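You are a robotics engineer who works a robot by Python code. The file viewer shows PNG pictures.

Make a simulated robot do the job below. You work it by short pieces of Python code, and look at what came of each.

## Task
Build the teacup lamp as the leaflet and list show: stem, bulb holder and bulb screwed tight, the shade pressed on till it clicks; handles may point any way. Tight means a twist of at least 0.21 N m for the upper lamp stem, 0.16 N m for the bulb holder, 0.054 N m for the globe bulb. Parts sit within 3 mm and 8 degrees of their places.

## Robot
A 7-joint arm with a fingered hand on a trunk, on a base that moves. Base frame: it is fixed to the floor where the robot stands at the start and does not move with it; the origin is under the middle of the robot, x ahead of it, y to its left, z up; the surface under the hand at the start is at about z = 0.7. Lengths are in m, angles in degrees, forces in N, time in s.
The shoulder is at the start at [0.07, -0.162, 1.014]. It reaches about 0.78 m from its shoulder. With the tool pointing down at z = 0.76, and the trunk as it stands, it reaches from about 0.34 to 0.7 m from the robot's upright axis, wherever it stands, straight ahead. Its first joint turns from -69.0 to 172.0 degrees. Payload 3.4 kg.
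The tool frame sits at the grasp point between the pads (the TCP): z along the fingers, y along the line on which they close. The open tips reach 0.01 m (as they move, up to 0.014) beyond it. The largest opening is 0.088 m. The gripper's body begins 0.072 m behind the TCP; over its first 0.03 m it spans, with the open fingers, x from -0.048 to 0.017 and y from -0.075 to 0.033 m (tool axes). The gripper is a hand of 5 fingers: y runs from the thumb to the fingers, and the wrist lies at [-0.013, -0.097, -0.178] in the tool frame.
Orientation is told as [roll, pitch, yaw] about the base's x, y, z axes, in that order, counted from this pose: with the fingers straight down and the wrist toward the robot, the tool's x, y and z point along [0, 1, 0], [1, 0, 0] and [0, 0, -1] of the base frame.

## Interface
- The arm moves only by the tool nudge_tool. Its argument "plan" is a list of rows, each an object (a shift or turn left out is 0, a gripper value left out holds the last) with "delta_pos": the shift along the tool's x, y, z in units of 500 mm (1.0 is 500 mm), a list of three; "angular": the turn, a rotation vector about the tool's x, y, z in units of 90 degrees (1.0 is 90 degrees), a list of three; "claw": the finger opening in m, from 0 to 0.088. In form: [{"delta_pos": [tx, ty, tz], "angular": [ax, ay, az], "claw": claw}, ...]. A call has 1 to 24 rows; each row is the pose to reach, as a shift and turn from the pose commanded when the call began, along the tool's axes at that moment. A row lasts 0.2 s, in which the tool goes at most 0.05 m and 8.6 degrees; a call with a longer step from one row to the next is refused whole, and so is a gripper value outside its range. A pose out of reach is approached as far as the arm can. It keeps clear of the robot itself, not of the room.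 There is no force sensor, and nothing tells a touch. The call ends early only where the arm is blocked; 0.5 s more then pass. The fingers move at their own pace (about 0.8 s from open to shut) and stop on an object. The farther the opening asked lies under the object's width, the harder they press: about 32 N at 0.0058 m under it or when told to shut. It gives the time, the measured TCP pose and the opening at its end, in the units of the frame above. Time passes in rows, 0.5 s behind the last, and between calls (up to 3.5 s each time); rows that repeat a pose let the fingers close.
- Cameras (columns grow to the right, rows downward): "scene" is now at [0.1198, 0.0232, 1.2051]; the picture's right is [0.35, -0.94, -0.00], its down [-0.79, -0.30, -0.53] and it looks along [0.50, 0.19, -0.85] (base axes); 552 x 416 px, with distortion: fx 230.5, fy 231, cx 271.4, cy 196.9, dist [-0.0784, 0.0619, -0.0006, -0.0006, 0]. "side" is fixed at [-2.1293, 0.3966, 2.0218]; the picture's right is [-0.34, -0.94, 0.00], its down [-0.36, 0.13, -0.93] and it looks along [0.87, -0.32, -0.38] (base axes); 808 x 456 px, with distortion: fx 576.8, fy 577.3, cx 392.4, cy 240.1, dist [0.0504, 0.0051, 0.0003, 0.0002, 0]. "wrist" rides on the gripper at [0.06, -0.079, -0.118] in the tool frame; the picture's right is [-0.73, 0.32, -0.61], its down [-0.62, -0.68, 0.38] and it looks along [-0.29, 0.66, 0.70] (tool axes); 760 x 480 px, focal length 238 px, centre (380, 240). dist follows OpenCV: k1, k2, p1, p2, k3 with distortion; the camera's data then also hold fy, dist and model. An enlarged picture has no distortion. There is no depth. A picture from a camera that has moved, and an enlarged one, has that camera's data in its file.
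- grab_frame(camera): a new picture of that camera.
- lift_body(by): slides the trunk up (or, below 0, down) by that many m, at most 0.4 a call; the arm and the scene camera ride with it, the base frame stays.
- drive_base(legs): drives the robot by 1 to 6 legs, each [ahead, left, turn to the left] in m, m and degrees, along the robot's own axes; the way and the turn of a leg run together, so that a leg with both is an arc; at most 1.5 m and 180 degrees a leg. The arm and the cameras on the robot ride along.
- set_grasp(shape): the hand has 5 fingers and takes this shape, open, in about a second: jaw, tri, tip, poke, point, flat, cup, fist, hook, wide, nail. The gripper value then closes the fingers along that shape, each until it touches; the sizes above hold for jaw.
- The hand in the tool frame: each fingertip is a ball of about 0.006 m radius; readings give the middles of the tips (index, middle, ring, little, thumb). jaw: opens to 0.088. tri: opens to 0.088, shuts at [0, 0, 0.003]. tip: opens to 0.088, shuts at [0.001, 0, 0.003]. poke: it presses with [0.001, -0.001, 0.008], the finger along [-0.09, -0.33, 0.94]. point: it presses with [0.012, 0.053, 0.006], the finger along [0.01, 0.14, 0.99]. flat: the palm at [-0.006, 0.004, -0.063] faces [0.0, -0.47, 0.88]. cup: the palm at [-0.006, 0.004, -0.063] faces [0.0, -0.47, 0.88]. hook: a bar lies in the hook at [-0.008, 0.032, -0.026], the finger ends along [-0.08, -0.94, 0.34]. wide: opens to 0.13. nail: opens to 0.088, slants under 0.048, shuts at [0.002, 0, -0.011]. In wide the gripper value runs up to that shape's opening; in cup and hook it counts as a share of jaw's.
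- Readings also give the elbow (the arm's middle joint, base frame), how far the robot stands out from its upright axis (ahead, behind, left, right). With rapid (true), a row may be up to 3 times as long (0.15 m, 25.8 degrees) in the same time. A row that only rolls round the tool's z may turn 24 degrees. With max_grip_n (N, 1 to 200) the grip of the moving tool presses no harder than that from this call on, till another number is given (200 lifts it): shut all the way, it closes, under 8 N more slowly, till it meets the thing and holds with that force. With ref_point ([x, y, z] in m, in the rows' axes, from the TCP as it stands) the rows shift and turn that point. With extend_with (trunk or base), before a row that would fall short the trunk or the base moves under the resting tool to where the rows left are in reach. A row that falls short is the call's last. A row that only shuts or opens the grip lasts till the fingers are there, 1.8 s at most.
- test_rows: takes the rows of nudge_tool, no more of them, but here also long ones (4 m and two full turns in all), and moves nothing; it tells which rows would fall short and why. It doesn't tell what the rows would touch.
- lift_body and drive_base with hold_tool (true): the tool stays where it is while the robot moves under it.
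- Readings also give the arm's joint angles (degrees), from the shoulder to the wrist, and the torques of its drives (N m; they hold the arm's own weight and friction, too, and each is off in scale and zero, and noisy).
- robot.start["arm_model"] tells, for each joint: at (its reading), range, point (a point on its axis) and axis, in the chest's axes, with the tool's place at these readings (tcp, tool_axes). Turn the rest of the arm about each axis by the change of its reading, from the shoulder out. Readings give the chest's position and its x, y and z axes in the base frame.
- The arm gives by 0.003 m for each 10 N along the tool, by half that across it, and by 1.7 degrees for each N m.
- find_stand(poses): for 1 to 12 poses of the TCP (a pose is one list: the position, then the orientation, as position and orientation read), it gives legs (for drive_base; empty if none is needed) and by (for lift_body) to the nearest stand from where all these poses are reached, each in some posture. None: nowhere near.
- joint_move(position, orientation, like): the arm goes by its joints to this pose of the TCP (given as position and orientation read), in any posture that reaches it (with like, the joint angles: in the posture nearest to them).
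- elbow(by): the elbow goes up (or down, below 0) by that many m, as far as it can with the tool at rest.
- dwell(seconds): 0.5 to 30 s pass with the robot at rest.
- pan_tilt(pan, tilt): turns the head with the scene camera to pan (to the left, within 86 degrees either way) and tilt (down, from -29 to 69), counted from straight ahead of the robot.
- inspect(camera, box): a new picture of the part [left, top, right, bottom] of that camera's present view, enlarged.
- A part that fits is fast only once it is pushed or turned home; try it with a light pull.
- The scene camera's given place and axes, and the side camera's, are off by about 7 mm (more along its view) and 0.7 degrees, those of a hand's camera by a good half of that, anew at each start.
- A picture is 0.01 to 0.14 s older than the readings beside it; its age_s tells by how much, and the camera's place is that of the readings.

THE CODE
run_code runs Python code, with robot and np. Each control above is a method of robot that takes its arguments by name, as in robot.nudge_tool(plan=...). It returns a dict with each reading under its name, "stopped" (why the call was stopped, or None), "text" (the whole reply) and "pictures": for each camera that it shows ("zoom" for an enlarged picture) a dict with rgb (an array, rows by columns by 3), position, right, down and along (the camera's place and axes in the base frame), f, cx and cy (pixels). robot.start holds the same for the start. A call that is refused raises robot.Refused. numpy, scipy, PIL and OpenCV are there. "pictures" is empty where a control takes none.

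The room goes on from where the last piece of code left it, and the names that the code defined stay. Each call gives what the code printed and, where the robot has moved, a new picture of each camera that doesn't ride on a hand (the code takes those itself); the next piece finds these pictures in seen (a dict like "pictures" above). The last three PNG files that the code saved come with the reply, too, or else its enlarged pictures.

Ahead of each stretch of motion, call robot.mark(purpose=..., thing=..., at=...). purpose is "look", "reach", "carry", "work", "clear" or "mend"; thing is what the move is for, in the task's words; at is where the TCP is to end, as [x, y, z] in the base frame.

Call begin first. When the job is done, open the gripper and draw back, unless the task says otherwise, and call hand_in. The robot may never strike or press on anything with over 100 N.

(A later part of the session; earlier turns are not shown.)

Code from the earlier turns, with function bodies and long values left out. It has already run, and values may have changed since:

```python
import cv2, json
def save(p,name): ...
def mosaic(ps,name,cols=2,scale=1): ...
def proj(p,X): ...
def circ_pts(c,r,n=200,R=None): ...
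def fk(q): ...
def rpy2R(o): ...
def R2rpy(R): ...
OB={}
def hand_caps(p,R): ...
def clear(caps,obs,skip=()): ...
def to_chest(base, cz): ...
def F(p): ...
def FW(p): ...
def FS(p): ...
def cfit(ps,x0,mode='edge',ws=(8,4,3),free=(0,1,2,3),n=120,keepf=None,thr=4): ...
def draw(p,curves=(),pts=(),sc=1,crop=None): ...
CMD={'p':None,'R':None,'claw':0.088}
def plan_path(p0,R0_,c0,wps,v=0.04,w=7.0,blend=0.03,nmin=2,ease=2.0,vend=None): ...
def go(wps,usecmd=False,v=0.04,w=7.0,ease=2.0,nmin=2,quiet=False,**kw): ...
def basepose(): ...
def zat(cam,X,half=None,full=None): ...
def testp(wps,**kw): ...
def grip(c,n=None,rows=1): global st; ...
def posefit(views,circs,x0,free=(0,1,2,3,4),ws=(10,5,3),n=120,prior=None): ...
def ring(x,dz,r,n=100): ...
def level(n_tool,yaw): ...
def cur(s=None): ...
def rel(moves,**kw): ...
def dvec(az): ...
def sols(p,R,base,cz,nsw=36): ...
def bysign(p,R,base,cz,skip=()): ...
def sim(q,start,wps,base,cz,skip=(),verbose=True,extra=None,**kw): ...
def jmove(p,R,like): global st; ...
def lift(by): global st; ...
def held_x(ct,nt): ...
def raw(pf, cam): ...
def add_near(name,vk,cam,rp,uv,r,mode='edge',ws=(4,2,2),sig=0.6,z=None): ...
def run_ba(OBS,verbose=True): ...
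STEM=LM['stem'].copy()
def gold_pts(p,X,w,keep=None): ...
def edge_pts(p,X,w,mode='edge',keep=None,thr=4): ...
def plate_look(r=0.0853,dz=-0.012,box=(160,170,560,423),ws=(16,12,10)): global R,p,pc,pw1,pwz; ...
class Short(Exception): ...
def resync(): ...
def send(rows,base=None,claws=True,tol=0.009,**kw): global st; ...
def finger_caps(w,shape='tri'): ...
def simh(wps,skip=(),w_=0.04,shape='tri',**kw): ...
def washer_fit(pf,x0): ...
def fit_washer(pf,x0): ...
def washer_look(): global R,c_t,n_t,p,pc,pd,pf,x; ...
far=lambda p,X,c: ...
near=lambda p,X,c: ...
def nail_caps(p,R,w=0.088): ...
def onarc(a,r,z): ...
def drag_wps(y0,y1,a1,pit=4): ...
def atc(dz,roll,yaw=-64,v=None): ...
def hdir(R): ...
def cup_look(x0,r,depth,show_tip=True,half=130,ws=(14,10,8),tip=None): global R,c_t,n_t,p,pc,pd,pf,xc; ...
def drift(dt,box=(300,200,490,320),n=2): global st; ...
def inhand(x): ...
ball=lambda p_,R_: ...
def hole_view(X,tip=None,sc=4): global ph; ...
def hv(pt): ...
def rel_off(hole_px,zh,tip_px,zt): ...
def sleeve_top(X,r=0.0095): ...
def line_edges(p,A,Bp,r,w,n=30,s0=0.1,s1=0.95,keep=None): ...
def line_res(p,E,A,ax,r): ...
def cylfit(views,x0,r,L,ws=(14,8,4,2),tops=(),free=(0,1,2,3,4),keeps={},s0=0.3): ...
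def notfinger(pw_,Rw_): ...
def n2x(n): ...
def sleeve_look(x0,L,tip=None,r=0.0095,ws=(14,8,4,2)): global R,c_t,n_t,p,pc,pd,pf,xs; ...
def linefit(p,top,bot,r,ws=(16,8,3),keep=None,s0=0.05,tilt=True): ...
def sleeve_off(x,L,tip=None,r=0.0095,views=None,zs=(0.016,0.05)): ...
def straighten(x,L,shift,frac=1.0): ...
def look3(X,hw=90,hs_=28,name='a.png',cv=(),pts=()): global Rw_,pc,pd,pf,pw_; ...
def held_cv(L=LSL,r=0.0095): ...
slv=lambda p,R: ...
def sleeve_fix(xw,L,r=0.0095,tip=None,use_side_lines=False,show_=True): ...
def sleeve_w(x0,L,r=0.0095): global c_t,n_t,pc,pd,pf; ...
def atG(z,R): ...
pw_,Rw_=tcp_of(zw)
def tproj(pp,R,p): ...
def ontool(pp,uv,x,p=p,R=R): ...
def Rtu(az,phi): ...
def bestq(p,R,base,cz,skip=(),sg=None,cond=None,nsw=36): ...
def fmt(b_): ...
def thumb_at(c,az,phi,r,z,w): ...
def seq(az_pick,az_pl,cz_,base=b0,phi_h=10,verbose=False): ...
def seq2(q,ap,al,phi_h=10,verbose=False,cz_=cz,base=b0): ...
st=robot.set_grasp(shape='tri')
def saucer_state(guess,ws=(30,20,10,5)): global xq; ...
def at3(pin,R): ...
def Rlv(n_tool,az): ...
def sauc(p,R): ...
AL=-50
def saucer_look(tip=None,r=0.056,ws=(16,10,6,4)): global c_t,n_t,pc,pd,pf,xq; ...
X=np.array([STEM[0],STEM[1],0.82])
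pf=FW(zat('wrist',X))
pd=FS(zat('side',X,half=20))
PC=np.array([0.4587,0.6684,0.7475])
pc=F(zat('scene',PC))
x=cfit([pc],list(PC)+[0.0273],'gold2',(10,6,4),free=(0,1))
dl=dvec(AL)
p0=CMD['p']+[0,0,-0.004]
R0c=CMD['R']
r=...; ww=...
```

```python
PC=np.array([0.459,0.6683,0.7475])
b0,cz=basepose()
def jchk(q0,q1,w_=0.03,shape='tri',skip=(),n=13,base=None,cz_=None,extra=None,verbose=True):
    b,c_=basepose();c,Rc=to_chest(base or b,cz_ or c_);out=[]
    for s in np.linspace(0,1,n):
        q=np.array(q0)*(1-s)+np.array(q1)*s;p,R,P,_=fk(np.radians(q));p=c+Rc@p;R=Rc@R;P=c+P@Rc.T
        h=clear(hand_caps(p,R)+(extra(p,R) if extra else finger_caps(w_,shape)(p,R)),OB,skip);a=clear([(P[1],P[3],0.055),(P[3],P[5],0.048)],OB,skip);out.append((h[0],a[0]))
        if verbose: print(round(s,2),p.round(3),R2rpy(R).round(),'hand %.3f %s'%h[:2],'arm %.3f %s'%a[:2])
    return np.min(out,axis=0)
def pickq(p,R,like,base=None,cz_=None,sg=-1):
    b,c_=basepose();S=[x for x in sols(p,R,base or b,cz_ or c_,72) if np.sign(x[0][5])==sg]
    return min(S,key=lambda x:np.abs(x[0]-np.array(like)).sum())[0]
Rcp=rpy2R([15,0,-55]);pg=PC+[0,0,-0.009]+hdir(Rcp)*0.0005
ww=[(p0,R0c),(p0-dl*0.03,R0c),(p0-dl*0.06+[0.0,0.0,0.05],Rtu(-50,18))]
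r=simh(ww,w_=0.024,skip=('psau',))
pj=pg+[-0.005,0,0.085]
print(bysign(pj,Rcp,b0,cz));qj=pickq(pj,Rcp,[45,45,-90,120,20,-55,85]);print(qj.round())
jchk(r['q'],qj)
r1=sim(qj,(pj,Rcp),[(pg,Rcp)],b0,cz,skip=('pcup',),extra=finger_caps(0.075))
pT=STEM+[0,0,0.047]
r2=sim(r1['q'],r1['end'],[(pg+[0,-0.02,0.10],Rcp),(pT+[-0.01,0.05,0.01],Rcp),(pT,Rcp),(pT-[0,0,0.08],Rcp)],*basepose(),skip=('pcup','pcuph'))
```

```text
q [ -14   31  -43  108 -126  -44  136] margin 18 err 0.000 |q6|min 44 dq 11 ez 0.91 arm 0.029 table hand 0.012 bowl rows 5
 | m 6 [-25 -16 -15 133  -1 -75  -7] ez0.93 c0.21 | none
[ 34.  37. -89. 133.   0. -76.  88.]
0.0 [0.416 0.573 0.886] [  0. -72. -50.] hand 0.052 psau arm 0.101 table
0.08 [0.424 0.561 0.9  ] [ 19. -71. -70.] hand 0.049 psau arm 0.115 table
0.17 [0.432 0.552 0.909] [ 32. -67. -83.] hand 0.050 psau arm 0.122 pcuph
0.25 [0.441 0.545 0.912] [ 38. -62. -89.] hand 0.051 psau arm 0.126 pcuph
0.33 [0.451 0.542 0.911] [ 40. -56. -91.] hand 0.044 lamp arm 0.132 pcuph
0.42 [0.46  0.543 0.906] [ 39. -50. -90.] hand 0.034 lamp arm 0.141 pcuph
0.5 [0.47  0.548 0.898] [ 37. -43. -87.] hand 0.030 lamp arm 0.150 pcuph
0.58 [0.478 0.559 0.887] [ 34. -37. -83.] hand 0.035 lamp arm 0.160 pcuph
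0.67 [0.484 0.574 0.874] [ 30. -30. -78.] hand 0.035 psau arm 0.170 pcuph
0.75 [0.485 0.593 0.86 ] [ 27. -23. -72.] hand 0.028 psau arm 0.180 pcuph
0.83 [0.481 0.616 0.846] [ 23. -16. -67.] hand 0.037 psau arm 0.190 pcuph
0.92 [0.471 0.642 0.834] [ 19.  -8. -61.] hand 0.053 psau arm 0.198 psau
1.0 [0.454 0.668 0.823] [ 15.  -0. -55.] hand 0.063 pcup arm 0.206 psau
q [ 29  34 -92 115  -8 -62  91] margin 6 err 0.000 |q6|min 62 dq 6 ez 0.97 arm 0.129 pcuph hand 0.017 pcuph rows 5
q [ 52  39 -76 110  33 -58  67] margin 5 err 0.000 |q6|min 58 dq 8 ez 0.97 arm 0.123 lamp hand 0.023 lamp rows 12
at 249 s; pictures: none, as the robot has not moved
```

```python
Rcp=rpy2R([17,0,-50]);pg=PC+[0,0,-0.009]+hdir(Rcp)*0.0005;pj=pg+[-0.004,0.003,0.075]
ww=[(p0-dl*0.03,R0c),(p0-dl*0.085+[0.0,0.0,0.05],Rtu(-50,20))]
r=simh([(p0,R0c)]+ww,w_=0.024,skip=('psau',))
qj=pickq(pj,Rcp,[40,45,-95,125,10,-65,85]);print(qj.round());m=jchk(r['q'],qj,verbose=False);print(m)
if m.min()>0.025 and r['hand'][0]>0.008:
    rel([[0,0,-0.004]],v=0.004,quiet=True)
    robot.mark(purpose='clear',thing='pink saucer',at=[float(x) for x in ww[-1][0]])
    grip(0.024,14)
    go(ww,usecmd=True,v=0.025)
    pc=F(zat('scene',np.array([STEM[0],STEM[1],0.836])));pd=FS(zat('side',np.array([STEM[0],STEM[1],0.836]),half=30))
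    xq=posefit([pc,pd],[(None,0,0.056,'gold2',None)],[STEM[0],STEM[1],0.836,0,0],ws=(16,10,6,4));print(xq[:3],np.degrees(xq[3:]),posefit.err)
    mosaic([draw(pc,[ring(xq,0,0.056)]),draw(pd,[ring(xq,0,0.056)])],'a.png')
    print(jchk(st['joint angles'],qj,verbose=False))
```

```text
q [ -19   34  -42  112 -125  -44  134] margin 18 err 0.000 |q6|min 44 dq 12 ez 0.91 arm 0.029 table hand 0.012 bowl rows 5
[ 39.  39. -94. 130.   1. -67.  89.]
[0.0323 0.1098]
grip w 0.0252 tips [[0.0078, 0.018, 0.0047], [-0.0079, 0.0174, 0.0029], [-0.0211, -0.0059, -0.0468], [-0.0307, -0.0066, -0.0538], [0.0, -0.0193, 0.0015]] stopped None
t 252.9 pos [0.4015, 0.5924, 0.887] rpy [0.5, -70.1, -50.4] w 0.0255 q [-18.6, 32.7, -42.7, 112.0, -124.8, -43.5, 133.6] elbow [0.0328, 0.819, 0.9471] chest z 1.2089 stopped None
  rows 7 err mm [0.3 1.1 0.8] deg [ 0.05 -0.14  0.1 ]
[0.4825 0.49   0.8364] [0.3019 0.0167] (0.16, 132)
[0.0346 0.1104]
at 253 s; pictures: scene, side, a.png
```

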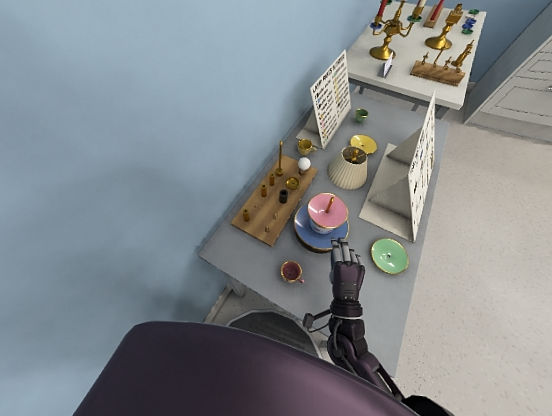

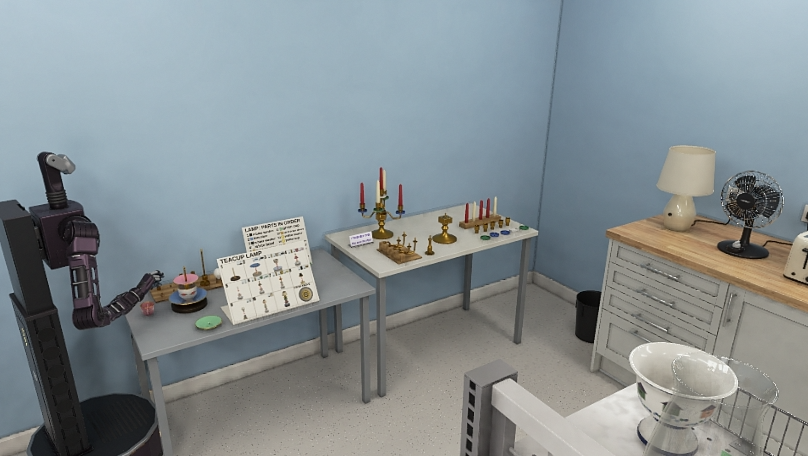

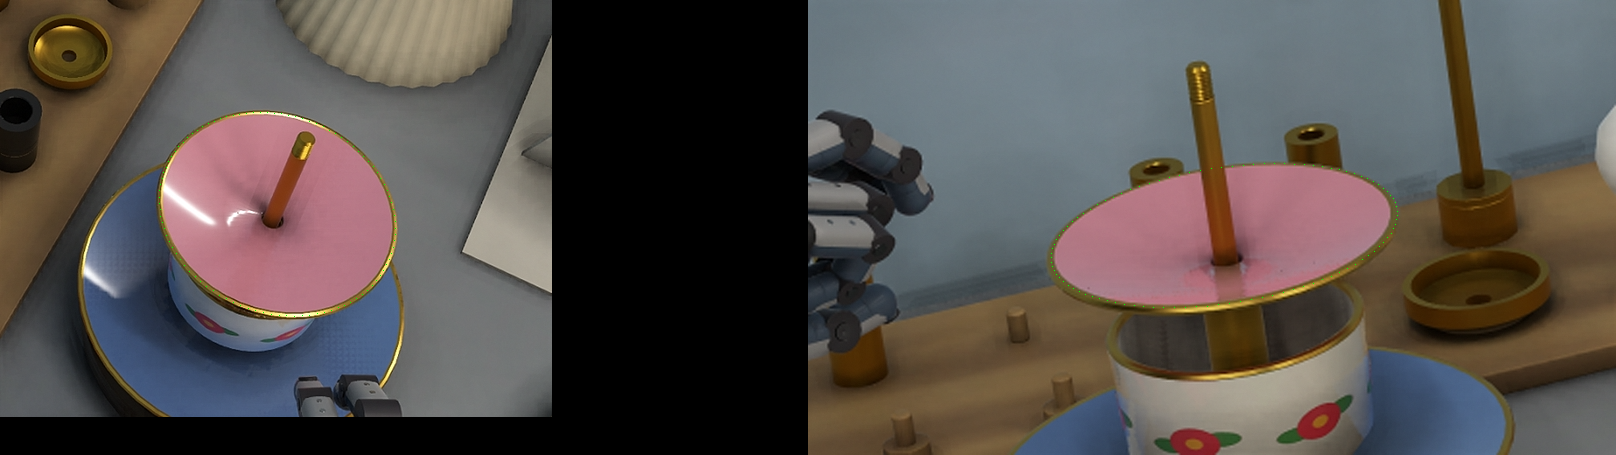

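```python
robot.mark(purpose='reach',thing='pink cup',at=[float(x) for x in pg])
jmove(pj,Rcp,qj)
go([(pg+[-0.001,0.001,0.04],Rcp,0.076),(pg+[0,0,0.022],Rcp,0.076)],usecmd=True,v=0.012)
print(st['fingertips'])
look3(PC,hw=130,hs_=30,cv=[circ_pts(PC,0.0273)])
x=cfit([pf],list(PC)+[0.0273],'gold2',(24,16,10),free=(0,1),keepf=lambda p_,X,x:notfinger(pw_,Rw_)(p_,X));print('cup in wrist cam',(x[:3]-PC)*1e3,cfit.err,'cam-cmd',(pw_-CMD['p'])*1e3)
```

```text
t 255.8 pos [0.4549, 0.6717, 0.8128] rpy [16.9, -0.1, -50.1] w 0.0255 q [36.6, 37.8, -92.0, 130.4, 1.2, -68.7, 87.0] elbow [0.0997, 0.6119, 1.0011] chest z 1.2091 stopped None
err [-0.9 -0.5  0.5] [-0.16 -0.08 -0.15]
t 257.6 pos [0.4591, 0.669, 0.7609] rpy [16.9, -0.1, -50.1] w 0.0758 q [31.9, 36.0, -92.2, 119.2, -3.9, -59.5, 87.7] elbow [0.1036, 0.626, 0.9789] chest z 1.2091 stopped None
  rows 7 err mm [-0.5  0.1  0.7] deg [-0.15 -0.04 -0.11]
[[0.0074, 0.0441, 0.0033], [-0.0077, 0.044, 0.0032], [-0.0211, -0.0059, -0.0468], [-0.0295, -0.0064, -0.0517], [-0.0008, -0.0452, 0.0022]]
cup in wrist cam [-0.4002 -0.374   0.    ] (0.5995602688437476, 64) cam-cmd [-0.6659 -0.2147  0.9376]
at 258 s; pictures: scene, side, a.png
```

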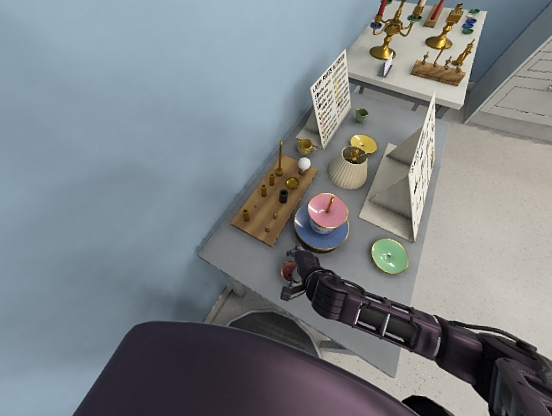

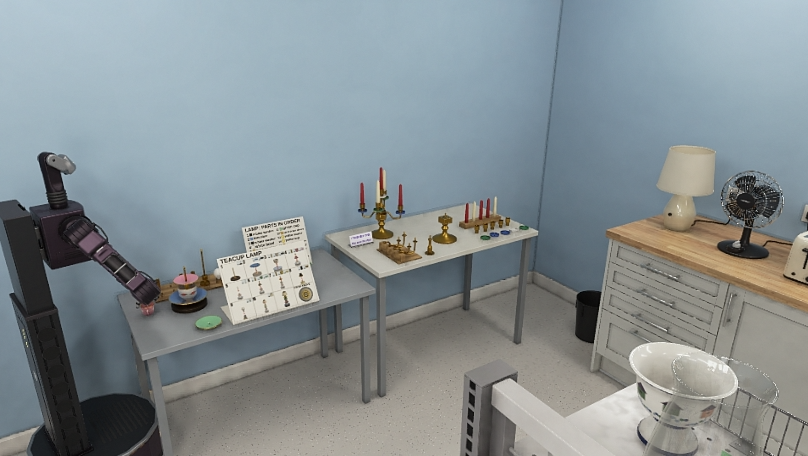

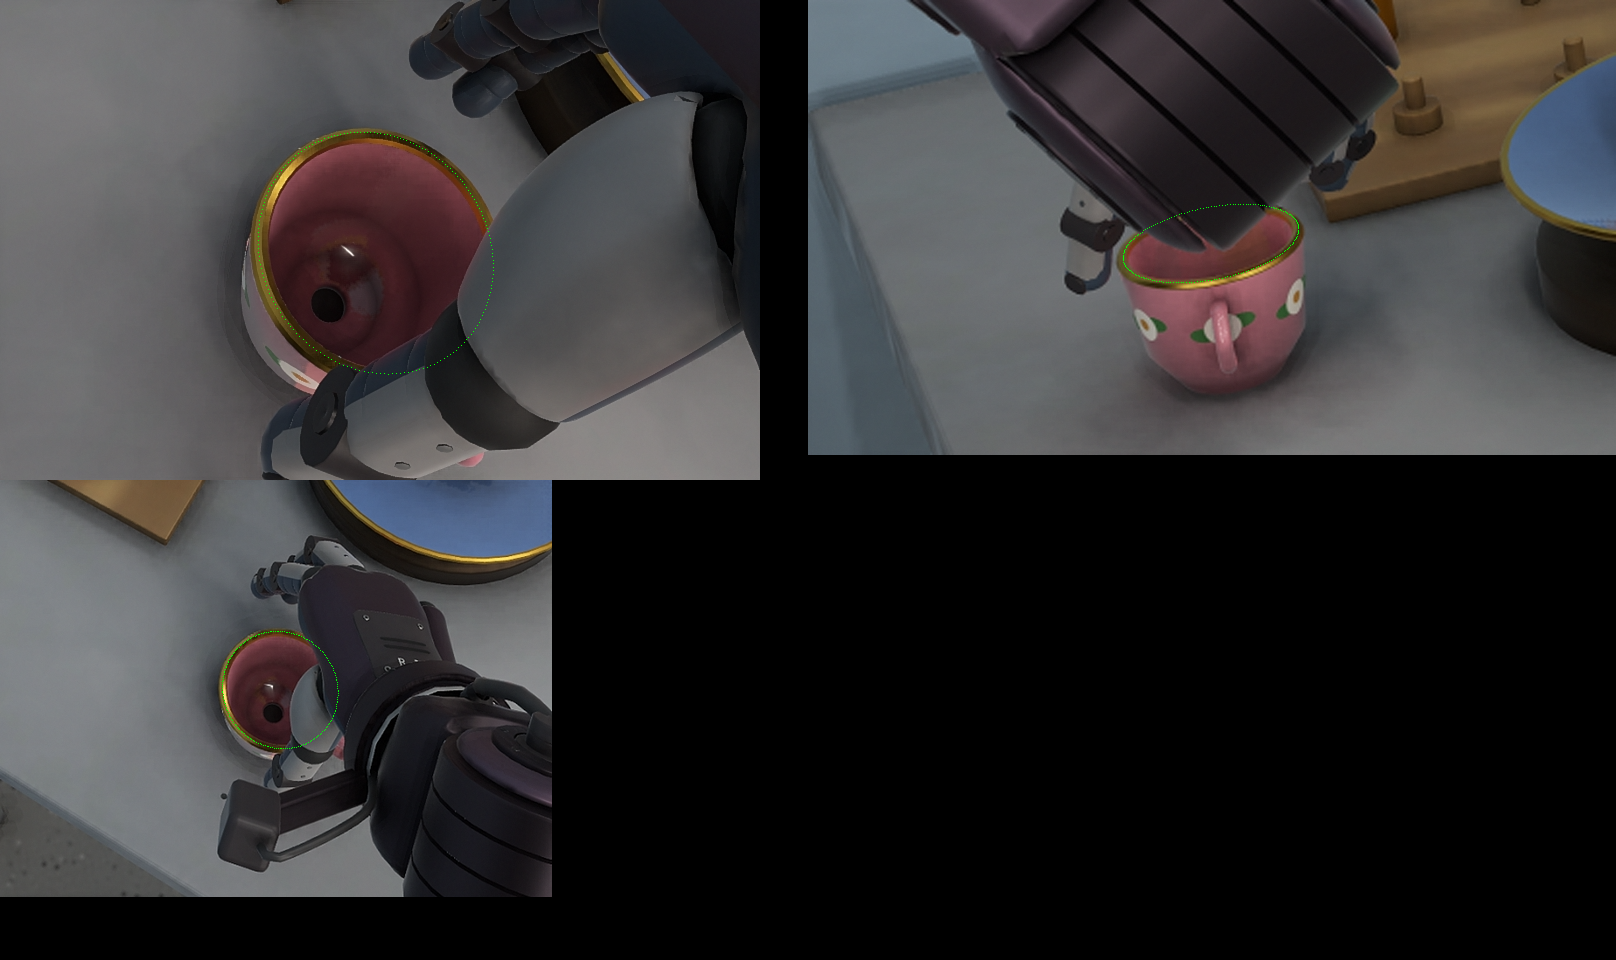

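```python
rel([[0,0,-0.0228]],v=0.01)
grip(0.047,13)
p,R=cur();c_t=R.T@(PC-p);n_t=R.T@np.array([0,0,1.])
robot.mark(purpose='carry',thing='pink cup',at=[float(STEM[0]),float(STEM[1]),0.866])
rel([[0,0,0.02]],v=0.01)
CUPD=0.048
xs_=cup_look(held_x(c_t,n_t),0.0273,CUPD)
```

```text
t 258.9 pos [0.4607, 0.6686, 0.7382] rpy [17.0, -0.1, -50.1] w 0.0758 q [30.9, 34.8, -93.4, 114.2, -6.3, -55.8, 89.5] elbow [0.1047, 0.6309, 0.9761] chest z 1.2096 stopped None
  rows 5 err mm [0.9 0.4 0.2] deg [-0.11 -0.12 -0.11]
grip w 0.0477 tips [[0.0068, 0.031, 0.0042], [-0.0083, 0.0314, 0.0031], [-0.0207, -0.006, -0.0501], [-0.0301, -0.006, -0.0565], [0.0, -0.031, 0.0036]] stopped None
t 262.6 pos [0.4589, 0.6692, 0.7576] rpy [17.0, -0.2, -50.1] w 0.0484 q [31.9, 35.8, -92.7, 118.6, -4.4, -59.1, 88.3] elbow [0.1023, 0.6276, 0.9834] chest z 1.2096 stopped None
  rows 5 err mm [-0.4 -0.3 -0.3] deg [-0.13 -0.09 -0.06]
wrist c [0.4583 0.6664 0.7687] tilt [ 1.7 -1.3] bottom-tip [ -23.1  177.  -179.4] (0.24, 76)
all c [0.4598 0.6659 0.7644] tilt [-5.1 -3.7] bottom-tip [ -19.5  170.8 -183.5] (0.4, 113)
fixed cams c [0.4598 0.6664 0.7652] tilt [-1.2 -2.3] bottom-tip [ -20.8  174.5 -182.9] (0.19, 80)
c_t [ 0.0022  0.0003 -0.0114] n_t [ 0.2573  0.0104 -0.9663] [[0.0074, 0.0312, 0.0026], [-0.0068, 0.0313, 0.0028], [-0.0206, -0.0041, -0.054], [-0.0317, -0.0039, -0.0599], [0.0, -0.031, 0.0036]]
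at 263 s; pictures: scene, side, a.png
```

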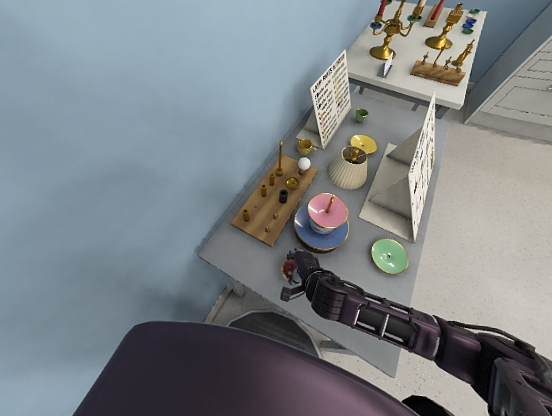

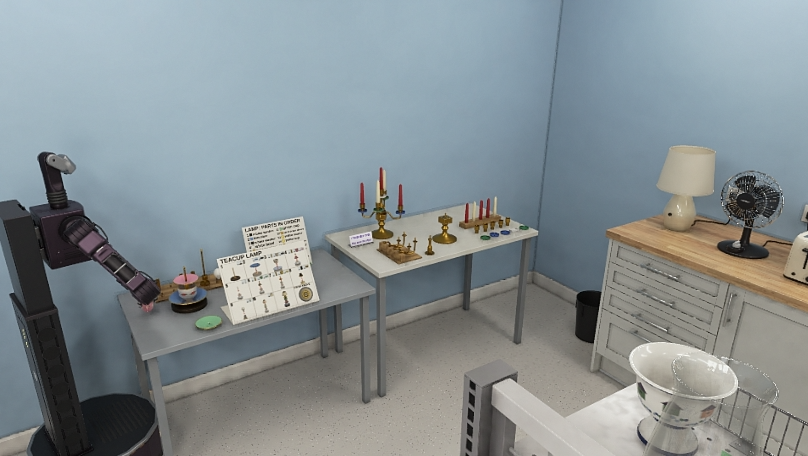

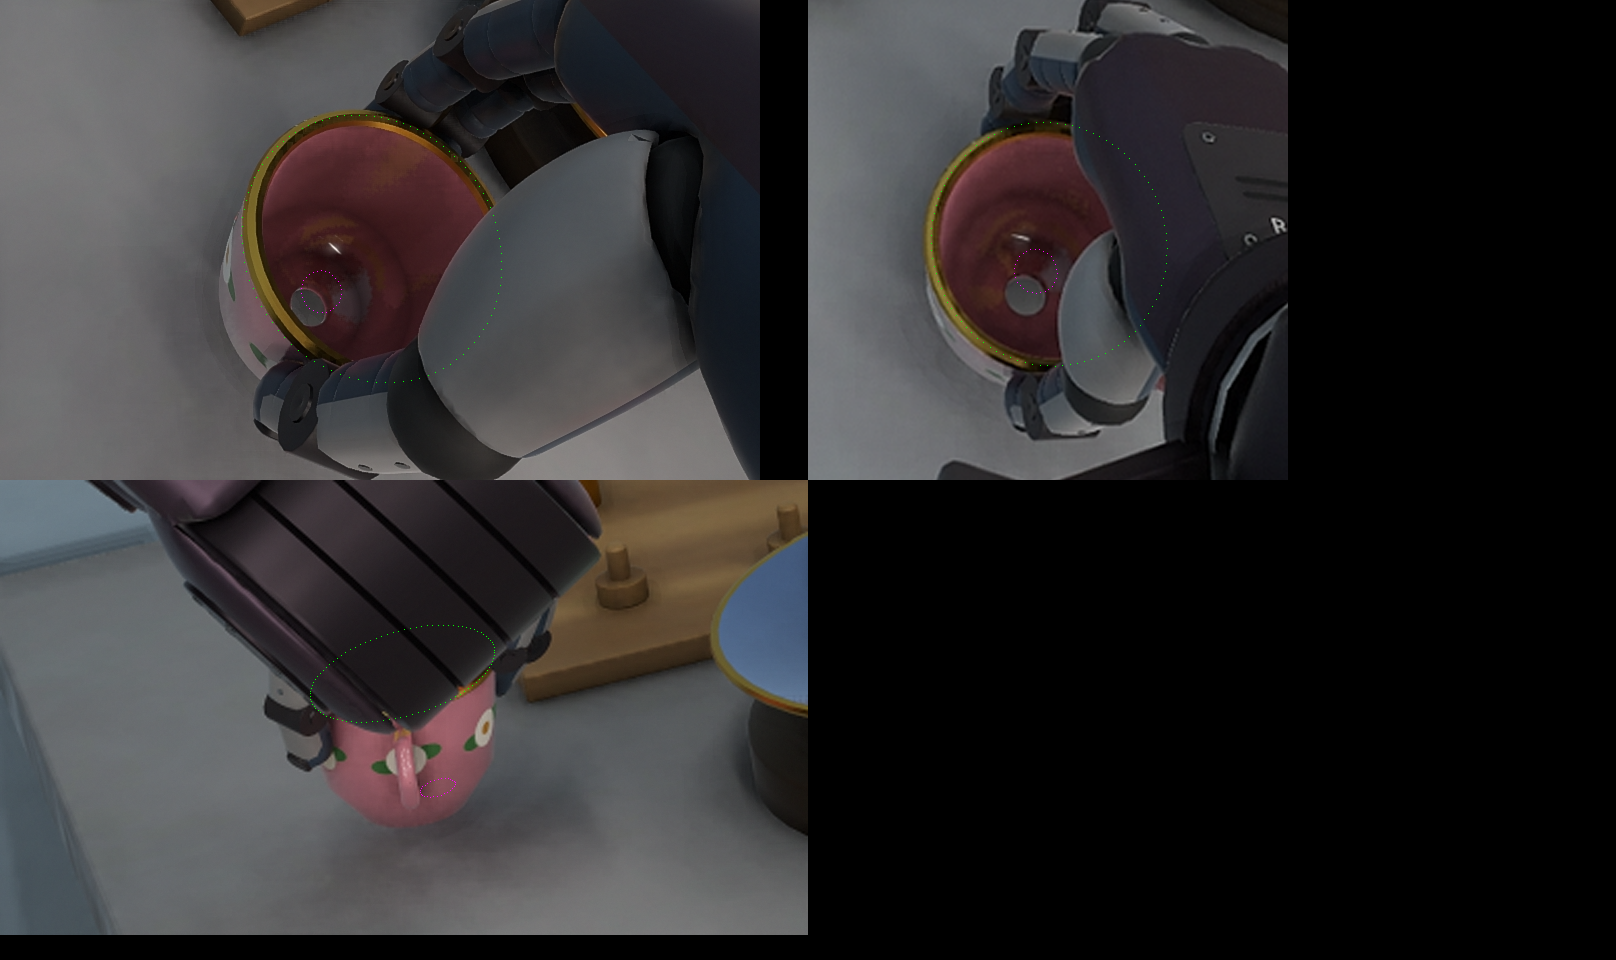

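```python
OB.pop('pcup',None);OB.pop('pcuph',None)
Rl=level(n_t,-58);pT=STEM+[0,0,CUPD+0.006]-Rl@c_t;p0=CMD['p']
cupcaps=lambda p,R:finger_caps(0.05)(p,R)+[(p+R@(c_t-n_t*0.024),p+R@(c_t-n_t*0.022),0.03)]
ww=[(p0+[0,-0.015,0.10],None),(pT+[-0.008,0.065,0.008],Rl),(pT,Rl)]
r=sim(st['joint angles'],(CMD['p'],CMD['R']),ww,*basepose(),extra=cupcaps,skip=('lamp','stem'),v=0.035);testp(ww)
for p,R,_ in plan_path(CMD['p'],CMD['R'],0,ww,v=0.035): print((p+R@(c_t-n_t*CUPD)-STEM).round(3),end=' ')
```

```text
q [ 60  40 -74 118  39 -69  73] margin 4 err 0.000 |q6|min 59 dq 6 ez 0.99 arm 0.166 psau hand 0.025 table rows 11
every row is in reach
fingertips at the last pose, as now bent (base frame): [[0.507, 0.469, 0.942], [0.495, 0.462, 0.938], [0.452, 0.477, 0.99], [0.443, 0.471, 0.992], [0.469, 0.517, 0.939]]
[-0.023  0.177 -0.17 ] [-0.023  0.173 -0.146] [-0.023  0.168 -0.112] [-0.022  0.158 -0.082] [-0.019  0.139 -0.056] [-0.016  0.115 -0.033] [-0.012  0.09  -0.01 ] [-0.008  0.064  0.007] [-0.004  0.033  0.01 ] [-0.001  0.009  0.007] [-0.    -0.     0.006]
at 263 s; pictures: scene, side
```

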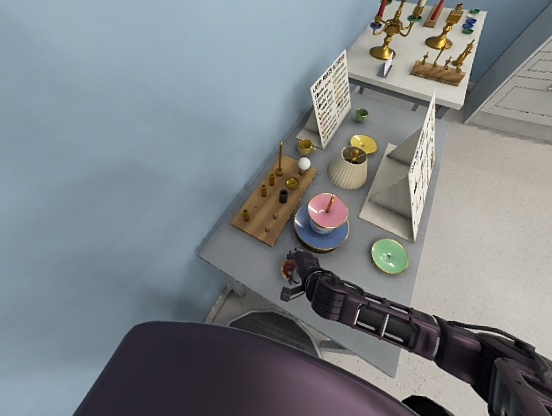

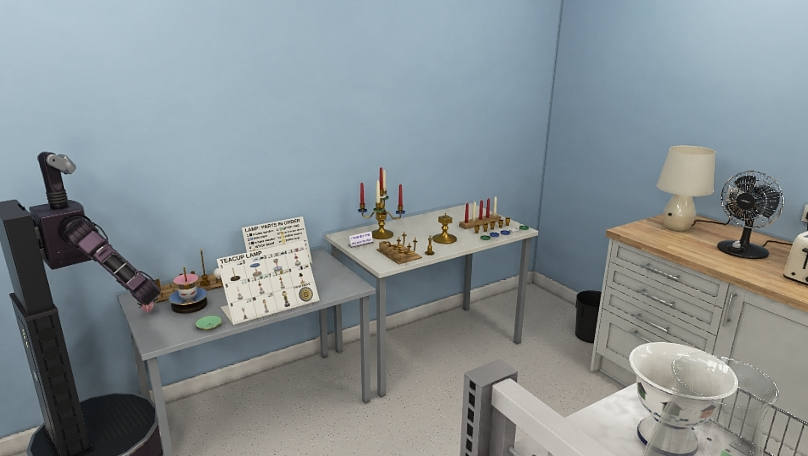

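```python
go(ww,usecmd=True,v=0.035)
xs_=cup_look(held_x(c_t,n_t),0.0273,CUPD)
```

```text
t 265.4 pos [0.4829, 0.4898, 0.9439] rpy [14.8, -0.5, -58.0] w 0.048 q [71.3, 40.6, -87.5, 118.3, 39.9, -63.8, 81.2] elbow [0.1239, 0.5278, 1.1297] chest z 1.2092 stopped None
  rows 11 err mm [-0.6 -1.2  1.3] deg [ 0.01  0.13 -0.04]
wrist c [0.4816 0.49   0.9554] tilt [ 0.3 -0.3] bottom-tip [-0.6 -0.6  7.2] (0.21, 70)
all c [0.4826 0.4884 0.953 ] tilt [-0.4 -0.4] bottom-tip [ 0.5 -2.8  4.8] (0.57, 121)
fixed cams c [0.4838 0.488  0.9528] tilt [-0.3 -1.1] bottom-tip [ 2.2 -3.1  4.6] (0.2, 88)
c_t [ 0.0022  0.0006 -0.0114] n_t [ 0.249   0.0115 -0.9684] [[0.0074, 0.0312, 0.0026], [-0.0084, 0.0309, 0.0025], [-0.0206, -0.0041, -0.054], [-0.0317, -0.0039, -0.0599], [0.0003, -0.0294, 0.0024]]
at 265 s; pictures: scene, side, a.png
```

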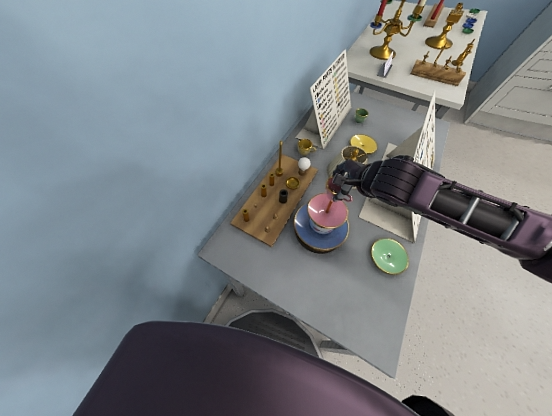

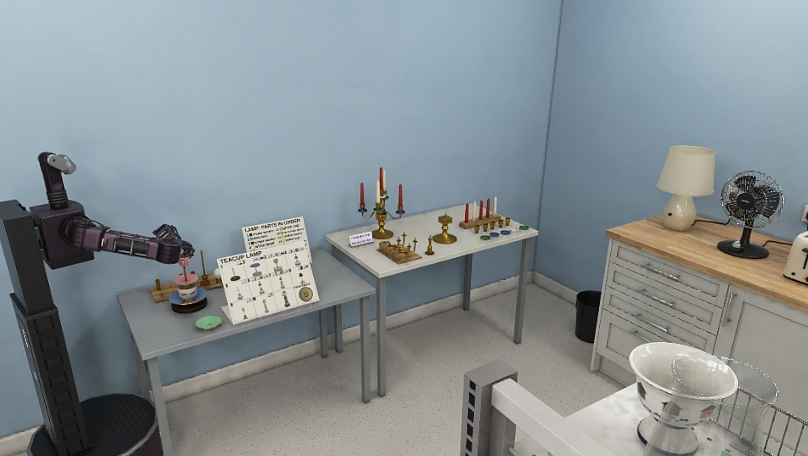

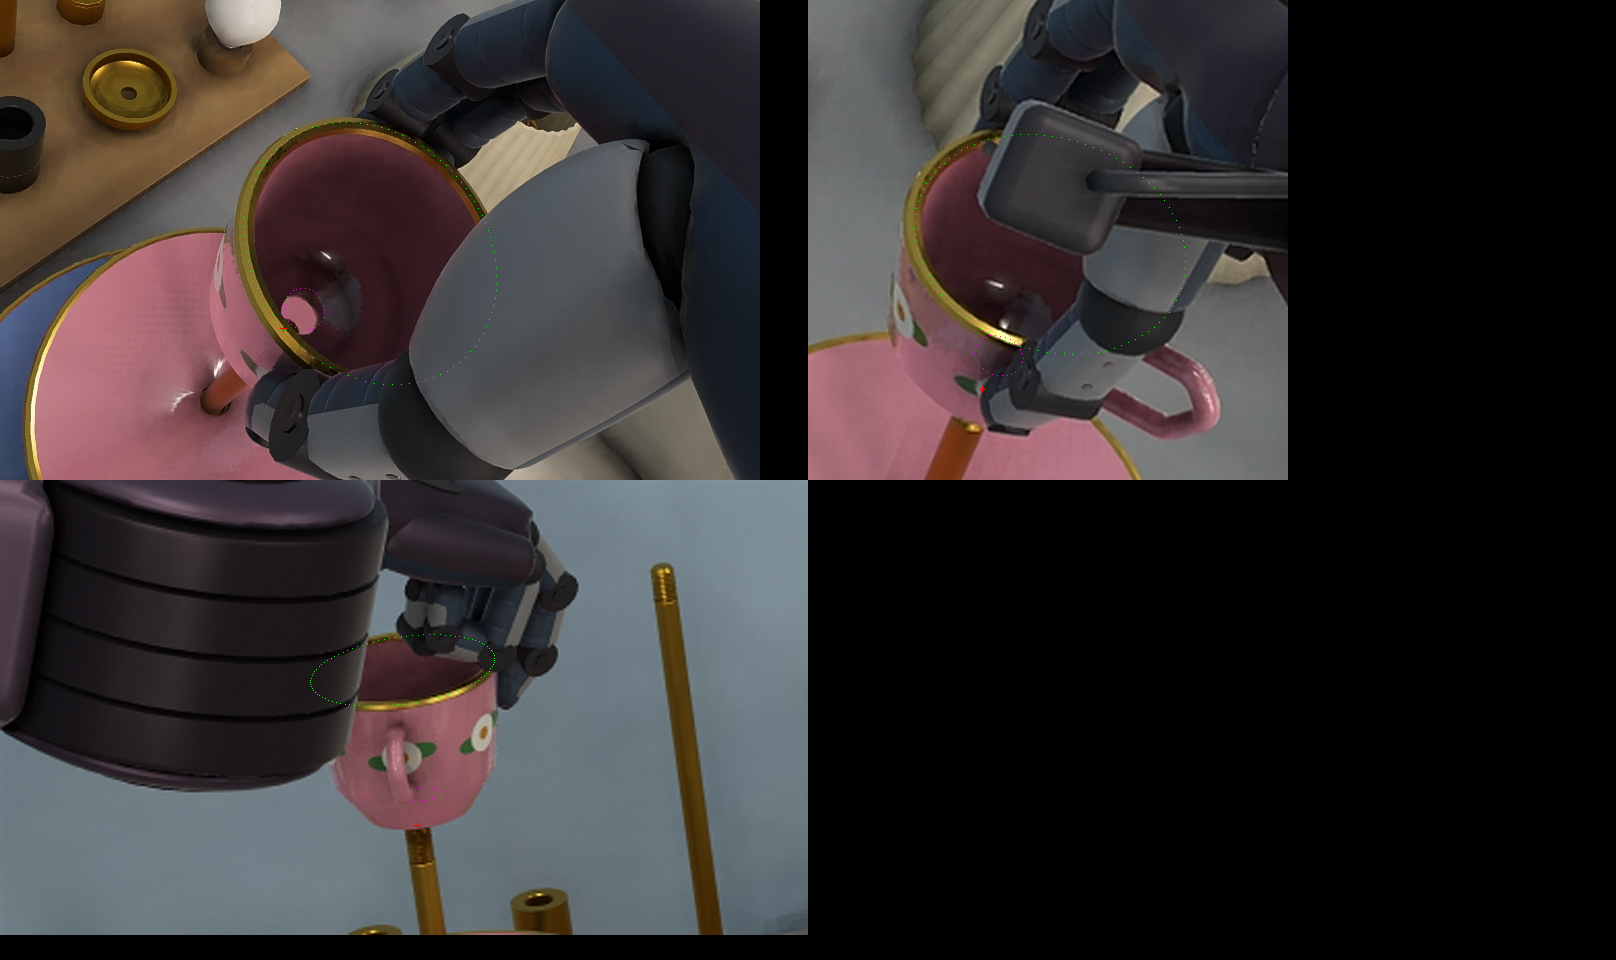

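```python
def unwarp(p_,X,hw=0.04,z0=-0.03,z1=0.06,res=0.0002):
    """resample a picture on the upright plane through X that faces the camera"""
    v=X-p_['position'];l=np.cross(v,[0,0,1]);l/=np.linalg.norm(l)
    s=np.arange(-hw,hw+res/2,res);z=np.arange(z1,z0,-res);G=X+s[None,:,None]*l+z[:,None,None]*np.array([0,0,1.])
    uv=proj(p_,G.reshape(-1,3)).reshape(len(z),len(s),2).astype('f4')
    return cv2.remap(p_['rgb'],uv[...,0],uv[...,1],cv2.INTER_CUBIC),s,z,l
def mid_rows(im,s,z,zs,r0,r1):
    g=cv2.GaussianBlur(im.astype('f4'),(0,0),1.5);out=[]
    for zz in zs:
        i=np.argmin(np.abs(z-zz));e=np.linalg.norm(g[i,2:]-g[i,:-2],axis=1);ss=s[1:-1]
        L=(ss<-r0)&(ss>-r1);Rr=(ss>r0)&(ss<r1);a=ss[L][e[L].argmax()];b_=ss[Rr][e[Rr].argmax()];out.append((zz*1e3,(a+b_)*500,(b_-a)*500))
    return np.array(out).round(1)
pd=FS(zat('side',STEM+[0,0,0.015],half=20));im,s,z,l=unwarp(pd,STEM);print(l)
print(mid_rows(im,s,z,[-0.028,-0.024,-0.02,-0.016],0.002,0.007).tolist());print(mid_rows(im,s,z,[0.002,0.004,0.006,0.009,0.012,0.015,0.018,0.021],0.009,0.032).tolist())
im=im.copy();im[::4,len(s)//2]=(0,255,0);im[np.argmin(np.abs(z)),::4]=(0,255,0)
ph=FW(zat('wrist',STEM+[0,0,0.006]));im2,s2,z2,l2=unwarp(ph,STEM,hw=0.02,z0=-0.06,z1=0.03,res=0.0002);im2=np.clip(255*(im2/255.)**0.7,0,255).astype('u1');im2[::4,len(s2)//2]=(0,255,0);im2[np.argmin(np.abs(z2)),::4]=(0,255,0);print(l2)
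mosaic([im,im2],'a.png',scale=2)
```

```text
[ 0.0369 -0.9993  0.    ]
[[-28.0, -0.0, 3.8], [-24.0, -0.0, 3.8], [-20.0, -0.0, 3.8], [-16.0, 0.1, 3.9]]
[[2.0, 1.6, 13.8], [4.0, 1.5, 15.3], [6.0, 1.6, 16.6], [9.0, 1.6, 18.8], [12.0, 1.7, 20.7], [15.0, 1.6, 23.0], [18.0, 1.5, 22.3], [21.0, 7.0, 17.2]]
[-0.9823 -0.1873  0.    ]
at 265 s; pictures: a.png
```

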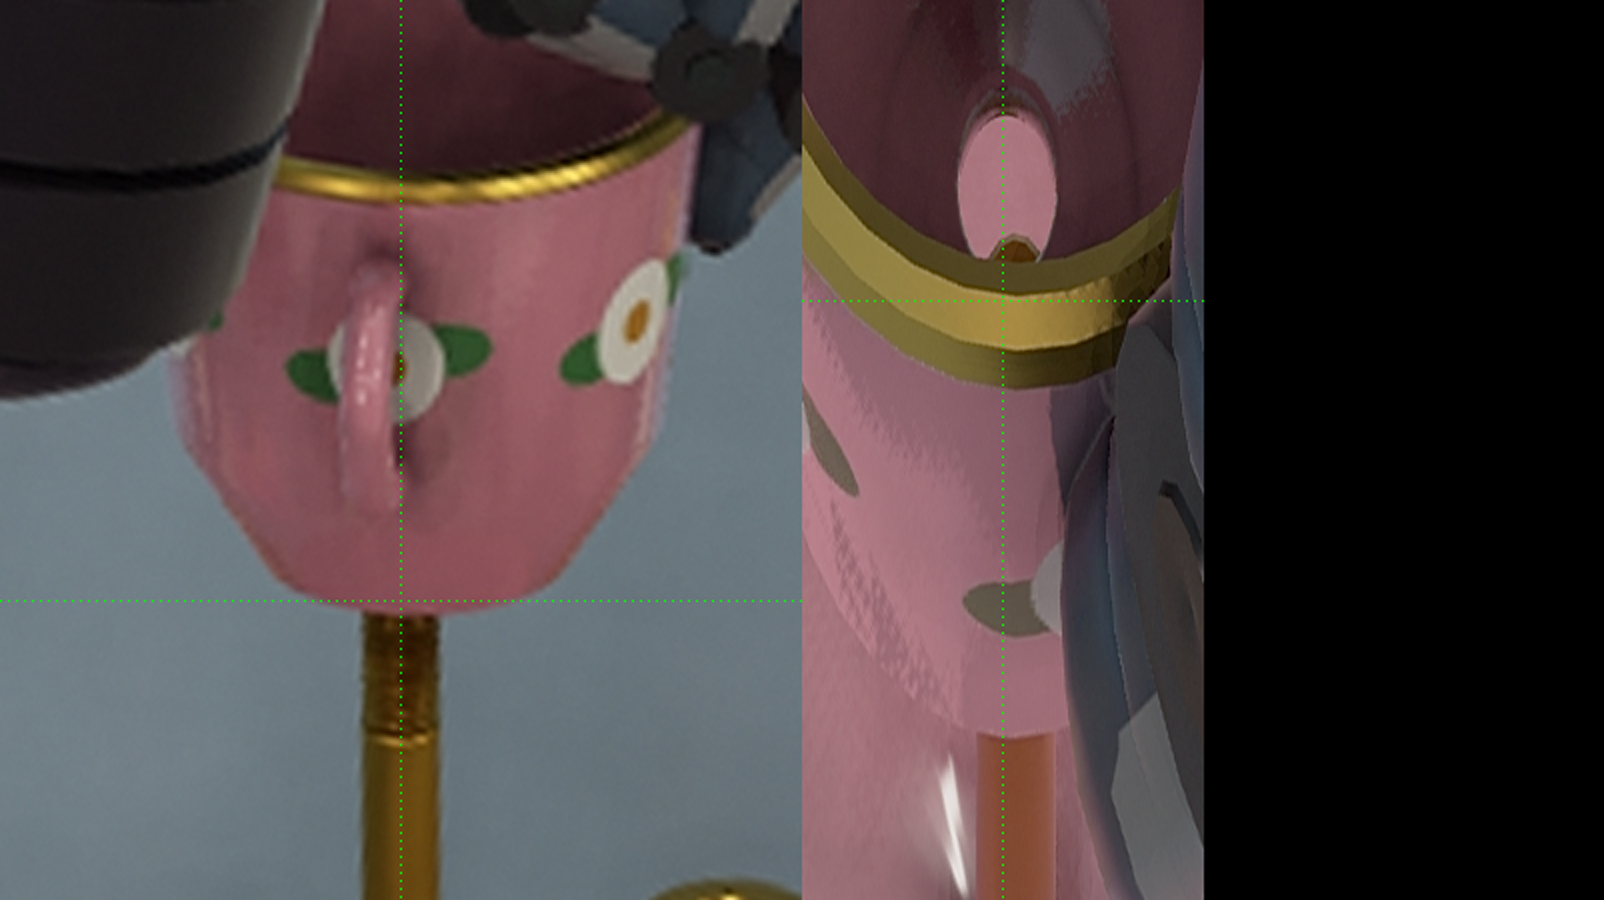

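```python
rel([[-0.0012,0.0016,-0.002],[-0.0012,0.0016,-0.018]],v=0.006)
def two_up(T,hw=0.04,z0=-0.04,z1=0.05,zc=0.01,cams=('side','wrist','scene'),name='a.png',res=0.0002,scale=1):
    global UW
    UW={};ims=[]
    for cam in cams:
        X=T+[0,0,zc]
        p_=FS(zat('side',X,half=22)) if cam=='side' else FW(zat('wrist',X,half=80)) if cam=='wrist' else F(zat('scene',X))
        im,s,z,l=unwarp(p_,T,hw,z0,z1,res);UW[cam]=(im,s,z,l,p_);im=np.clip(255*(im/255.)**0.8,0,255).astype('u1');im[::4,len(s)//2]=(0,255,0);im[np.argmin(np.abs(z)),::4]=(0,255,0);ims.append(im)
        v=T-p_['position'];print(cam,'l',l[:2].round(2),'elev',round(float(np.degrees(np.arctan2(-v[2],np.hypot(*v[:2])))),1))
    mosaic(ims,name,cols=len(ims),scale=scale)
two_up(STEM);print(st['fingertips'])
```

```text
t 267.9 pos [0.482, 0.4937, 0.9247] rpy [14.8, -0.5, -58.1] w 0.0481 q [68.7, 40.4, -88.2, 117.6, 36.8, -62.7, 81.8] elbow [0.1225, 0.5311, 1.117] chest z 1.2092 stopped None
  rows 6 err mm [-0.4  0.2  0.3] deg [-0.02  0.14 -0.11]
side l [ 0.04 -1.  ] elev 23.2
wrist l [-0.98 -0.19] elev 61.5
scene l [-0.96 -0.27] elev 54.3
[[0.0073, 0.0312, 0.0043], [-0.0084, 0.0309, 0.0025], [-0.0206, -0.0041, -0.054], [-0.0317, -0.0039, -0.0599], [0.0003, -0.0294, 0.0024]]
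at 268 s; pictures: scene, side, a.png
```

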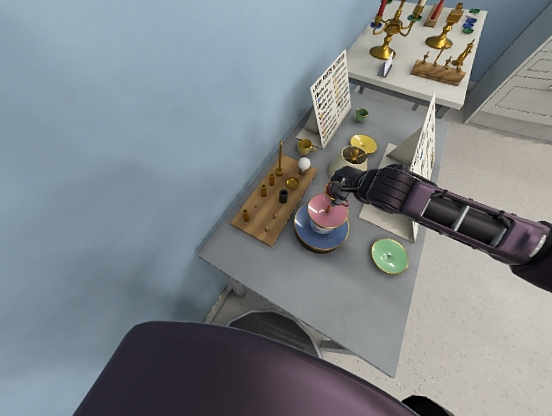

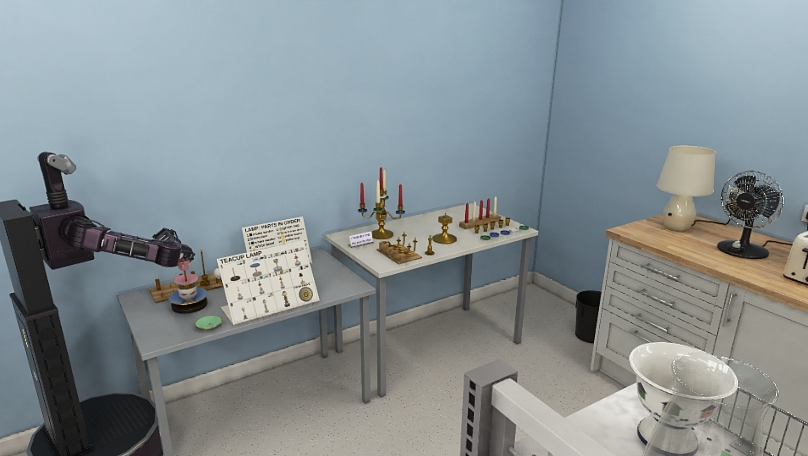

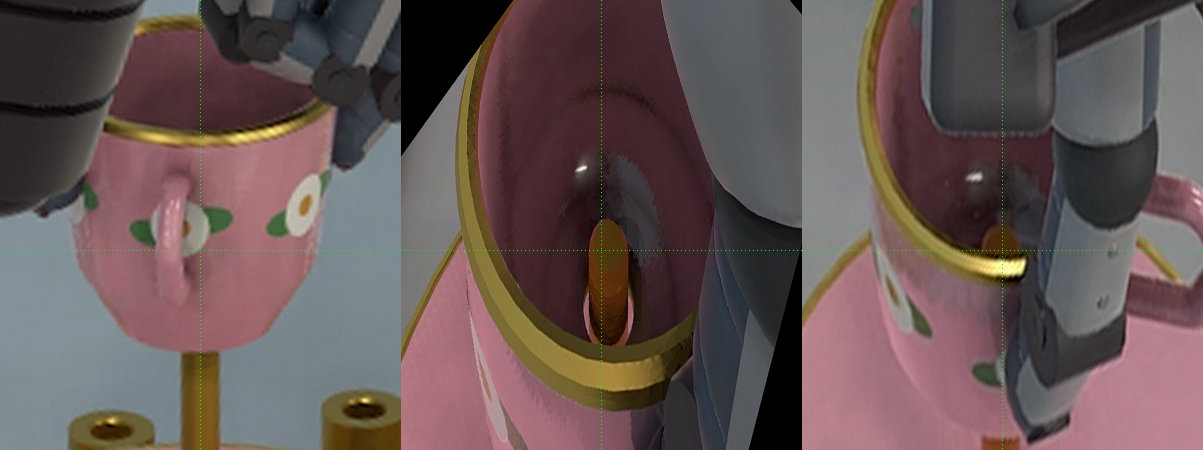

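```python
rel([[0,0,-0.0572]],v=0.012)
two_up(np.array([STEM[0],STEM[1],0.8273]),z0=-0.025,z1=0.075,zc=0.025,hw=0.06,res=0.00025)
S1=np.array([0.6832,0.6276,0.7648]);b0,cz=basepose()
for cz_ in(1.21,1.27):
  for roll in(0,8):
    for yaw in(-35,-50,-65):
        R_=rpy2R([roll,0,yaw]);print(cz_,roll,yaw,fmt(bestq(S1-[0,0,0.007],R_,b0,cz_,('s1',),-1)),'|',fmt(bestq(STEM+[0,0,0.056],R_,b0,cz_,(),-1)))
```

```text
t 269.6 pos [0.4809, 0.4925, 0.8673] rpy [14.8, -0.5, -58.0] w 0.0481 q [62.3, 38.8, -90.9, 111.3, 28.9, -56.5, 82.9] elbow [0.1254, 0.5427, 1.0852] chest z 1.2096 stopped None
  rows 7 err mm [-0.  -0.7 -0.7] deg [-0.04  0.11  0.02]
side l [ 0.04 -1.  ] elev 24.6
wrist l [-0.98 -0.18] elev 63.8
scene l [-0.96 -0.27] elev 57.9
1.21 0 -35 m16 [ 49  -7 -94  69  18 -56  62] ez1.01 | m28 [  94   37 -111  116   50  -50   64] ez1.22
1.21 0 -50 m12 [ 47 -11 -93  66  12 -66  76] ez1.01 | m25 [ 101   31 -120  118   45  -56   89] ez1.25
1.21 0 -65 m 7 [ 46 -16 -93  60  10 -74  88] ez1.01 | m19 [ 106   23 -126  118   48  -62  110] ez1.28
1.21 8 -35 m19 [ 44  -4 -86  70  20 -50  56] ez0.99 | m31 [  95   39 -113  113   56  -40   62] ez1.22
1.21 8 -50 m17 [ 43  -6 -86  70  10 -60  74] ez0.99 | m27 [  94   38 -112  117   46  -53   84] ez1.22
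1.21 8 -65 m12 [ 46 -10 -94  67  10 -69  94] ez1.00 | m21 [ 100   31 -120  119   43  -60  108] ez1.25
1.27 0 -35 m11 [ 42 -12 -94  51  13 -44  60] ez1.05 | m33 [  85   36 -112  111   40  -47   67] ez1.24
1.27 0 -50 m 7 [ 41 -16 -93  48   7 -53  76] ez1.05 | m26 [  91   29 -121  113   35  -55   92] ez1.26
1.27 0 -65 m 1 [ 39 -22 -92  39   3 -59  88] ez1.06 | m19 [  97   22 -128  113   38  -62  113] ez1.29
1.27 8 -35 m14 [ 43  -9 -94  53  20 -37  61] ez1.05 | m35 [  77   40 -101  109   48  -44   55] ez1.21
1.27 8 -50 m12 [ 38 -11 -86  53   5 -47  74] ez1.04 | m31 [  84   36 -112  113   36  -50   86] ez1.23
1.27 8 -65 m 8 [ 40 -15 -94  49   4 -56  94] ez1.05 | m22 [  91   30 -121  115   33  -59  110] ez1.26
at 270 s; pictures: scene, side, a.png
```

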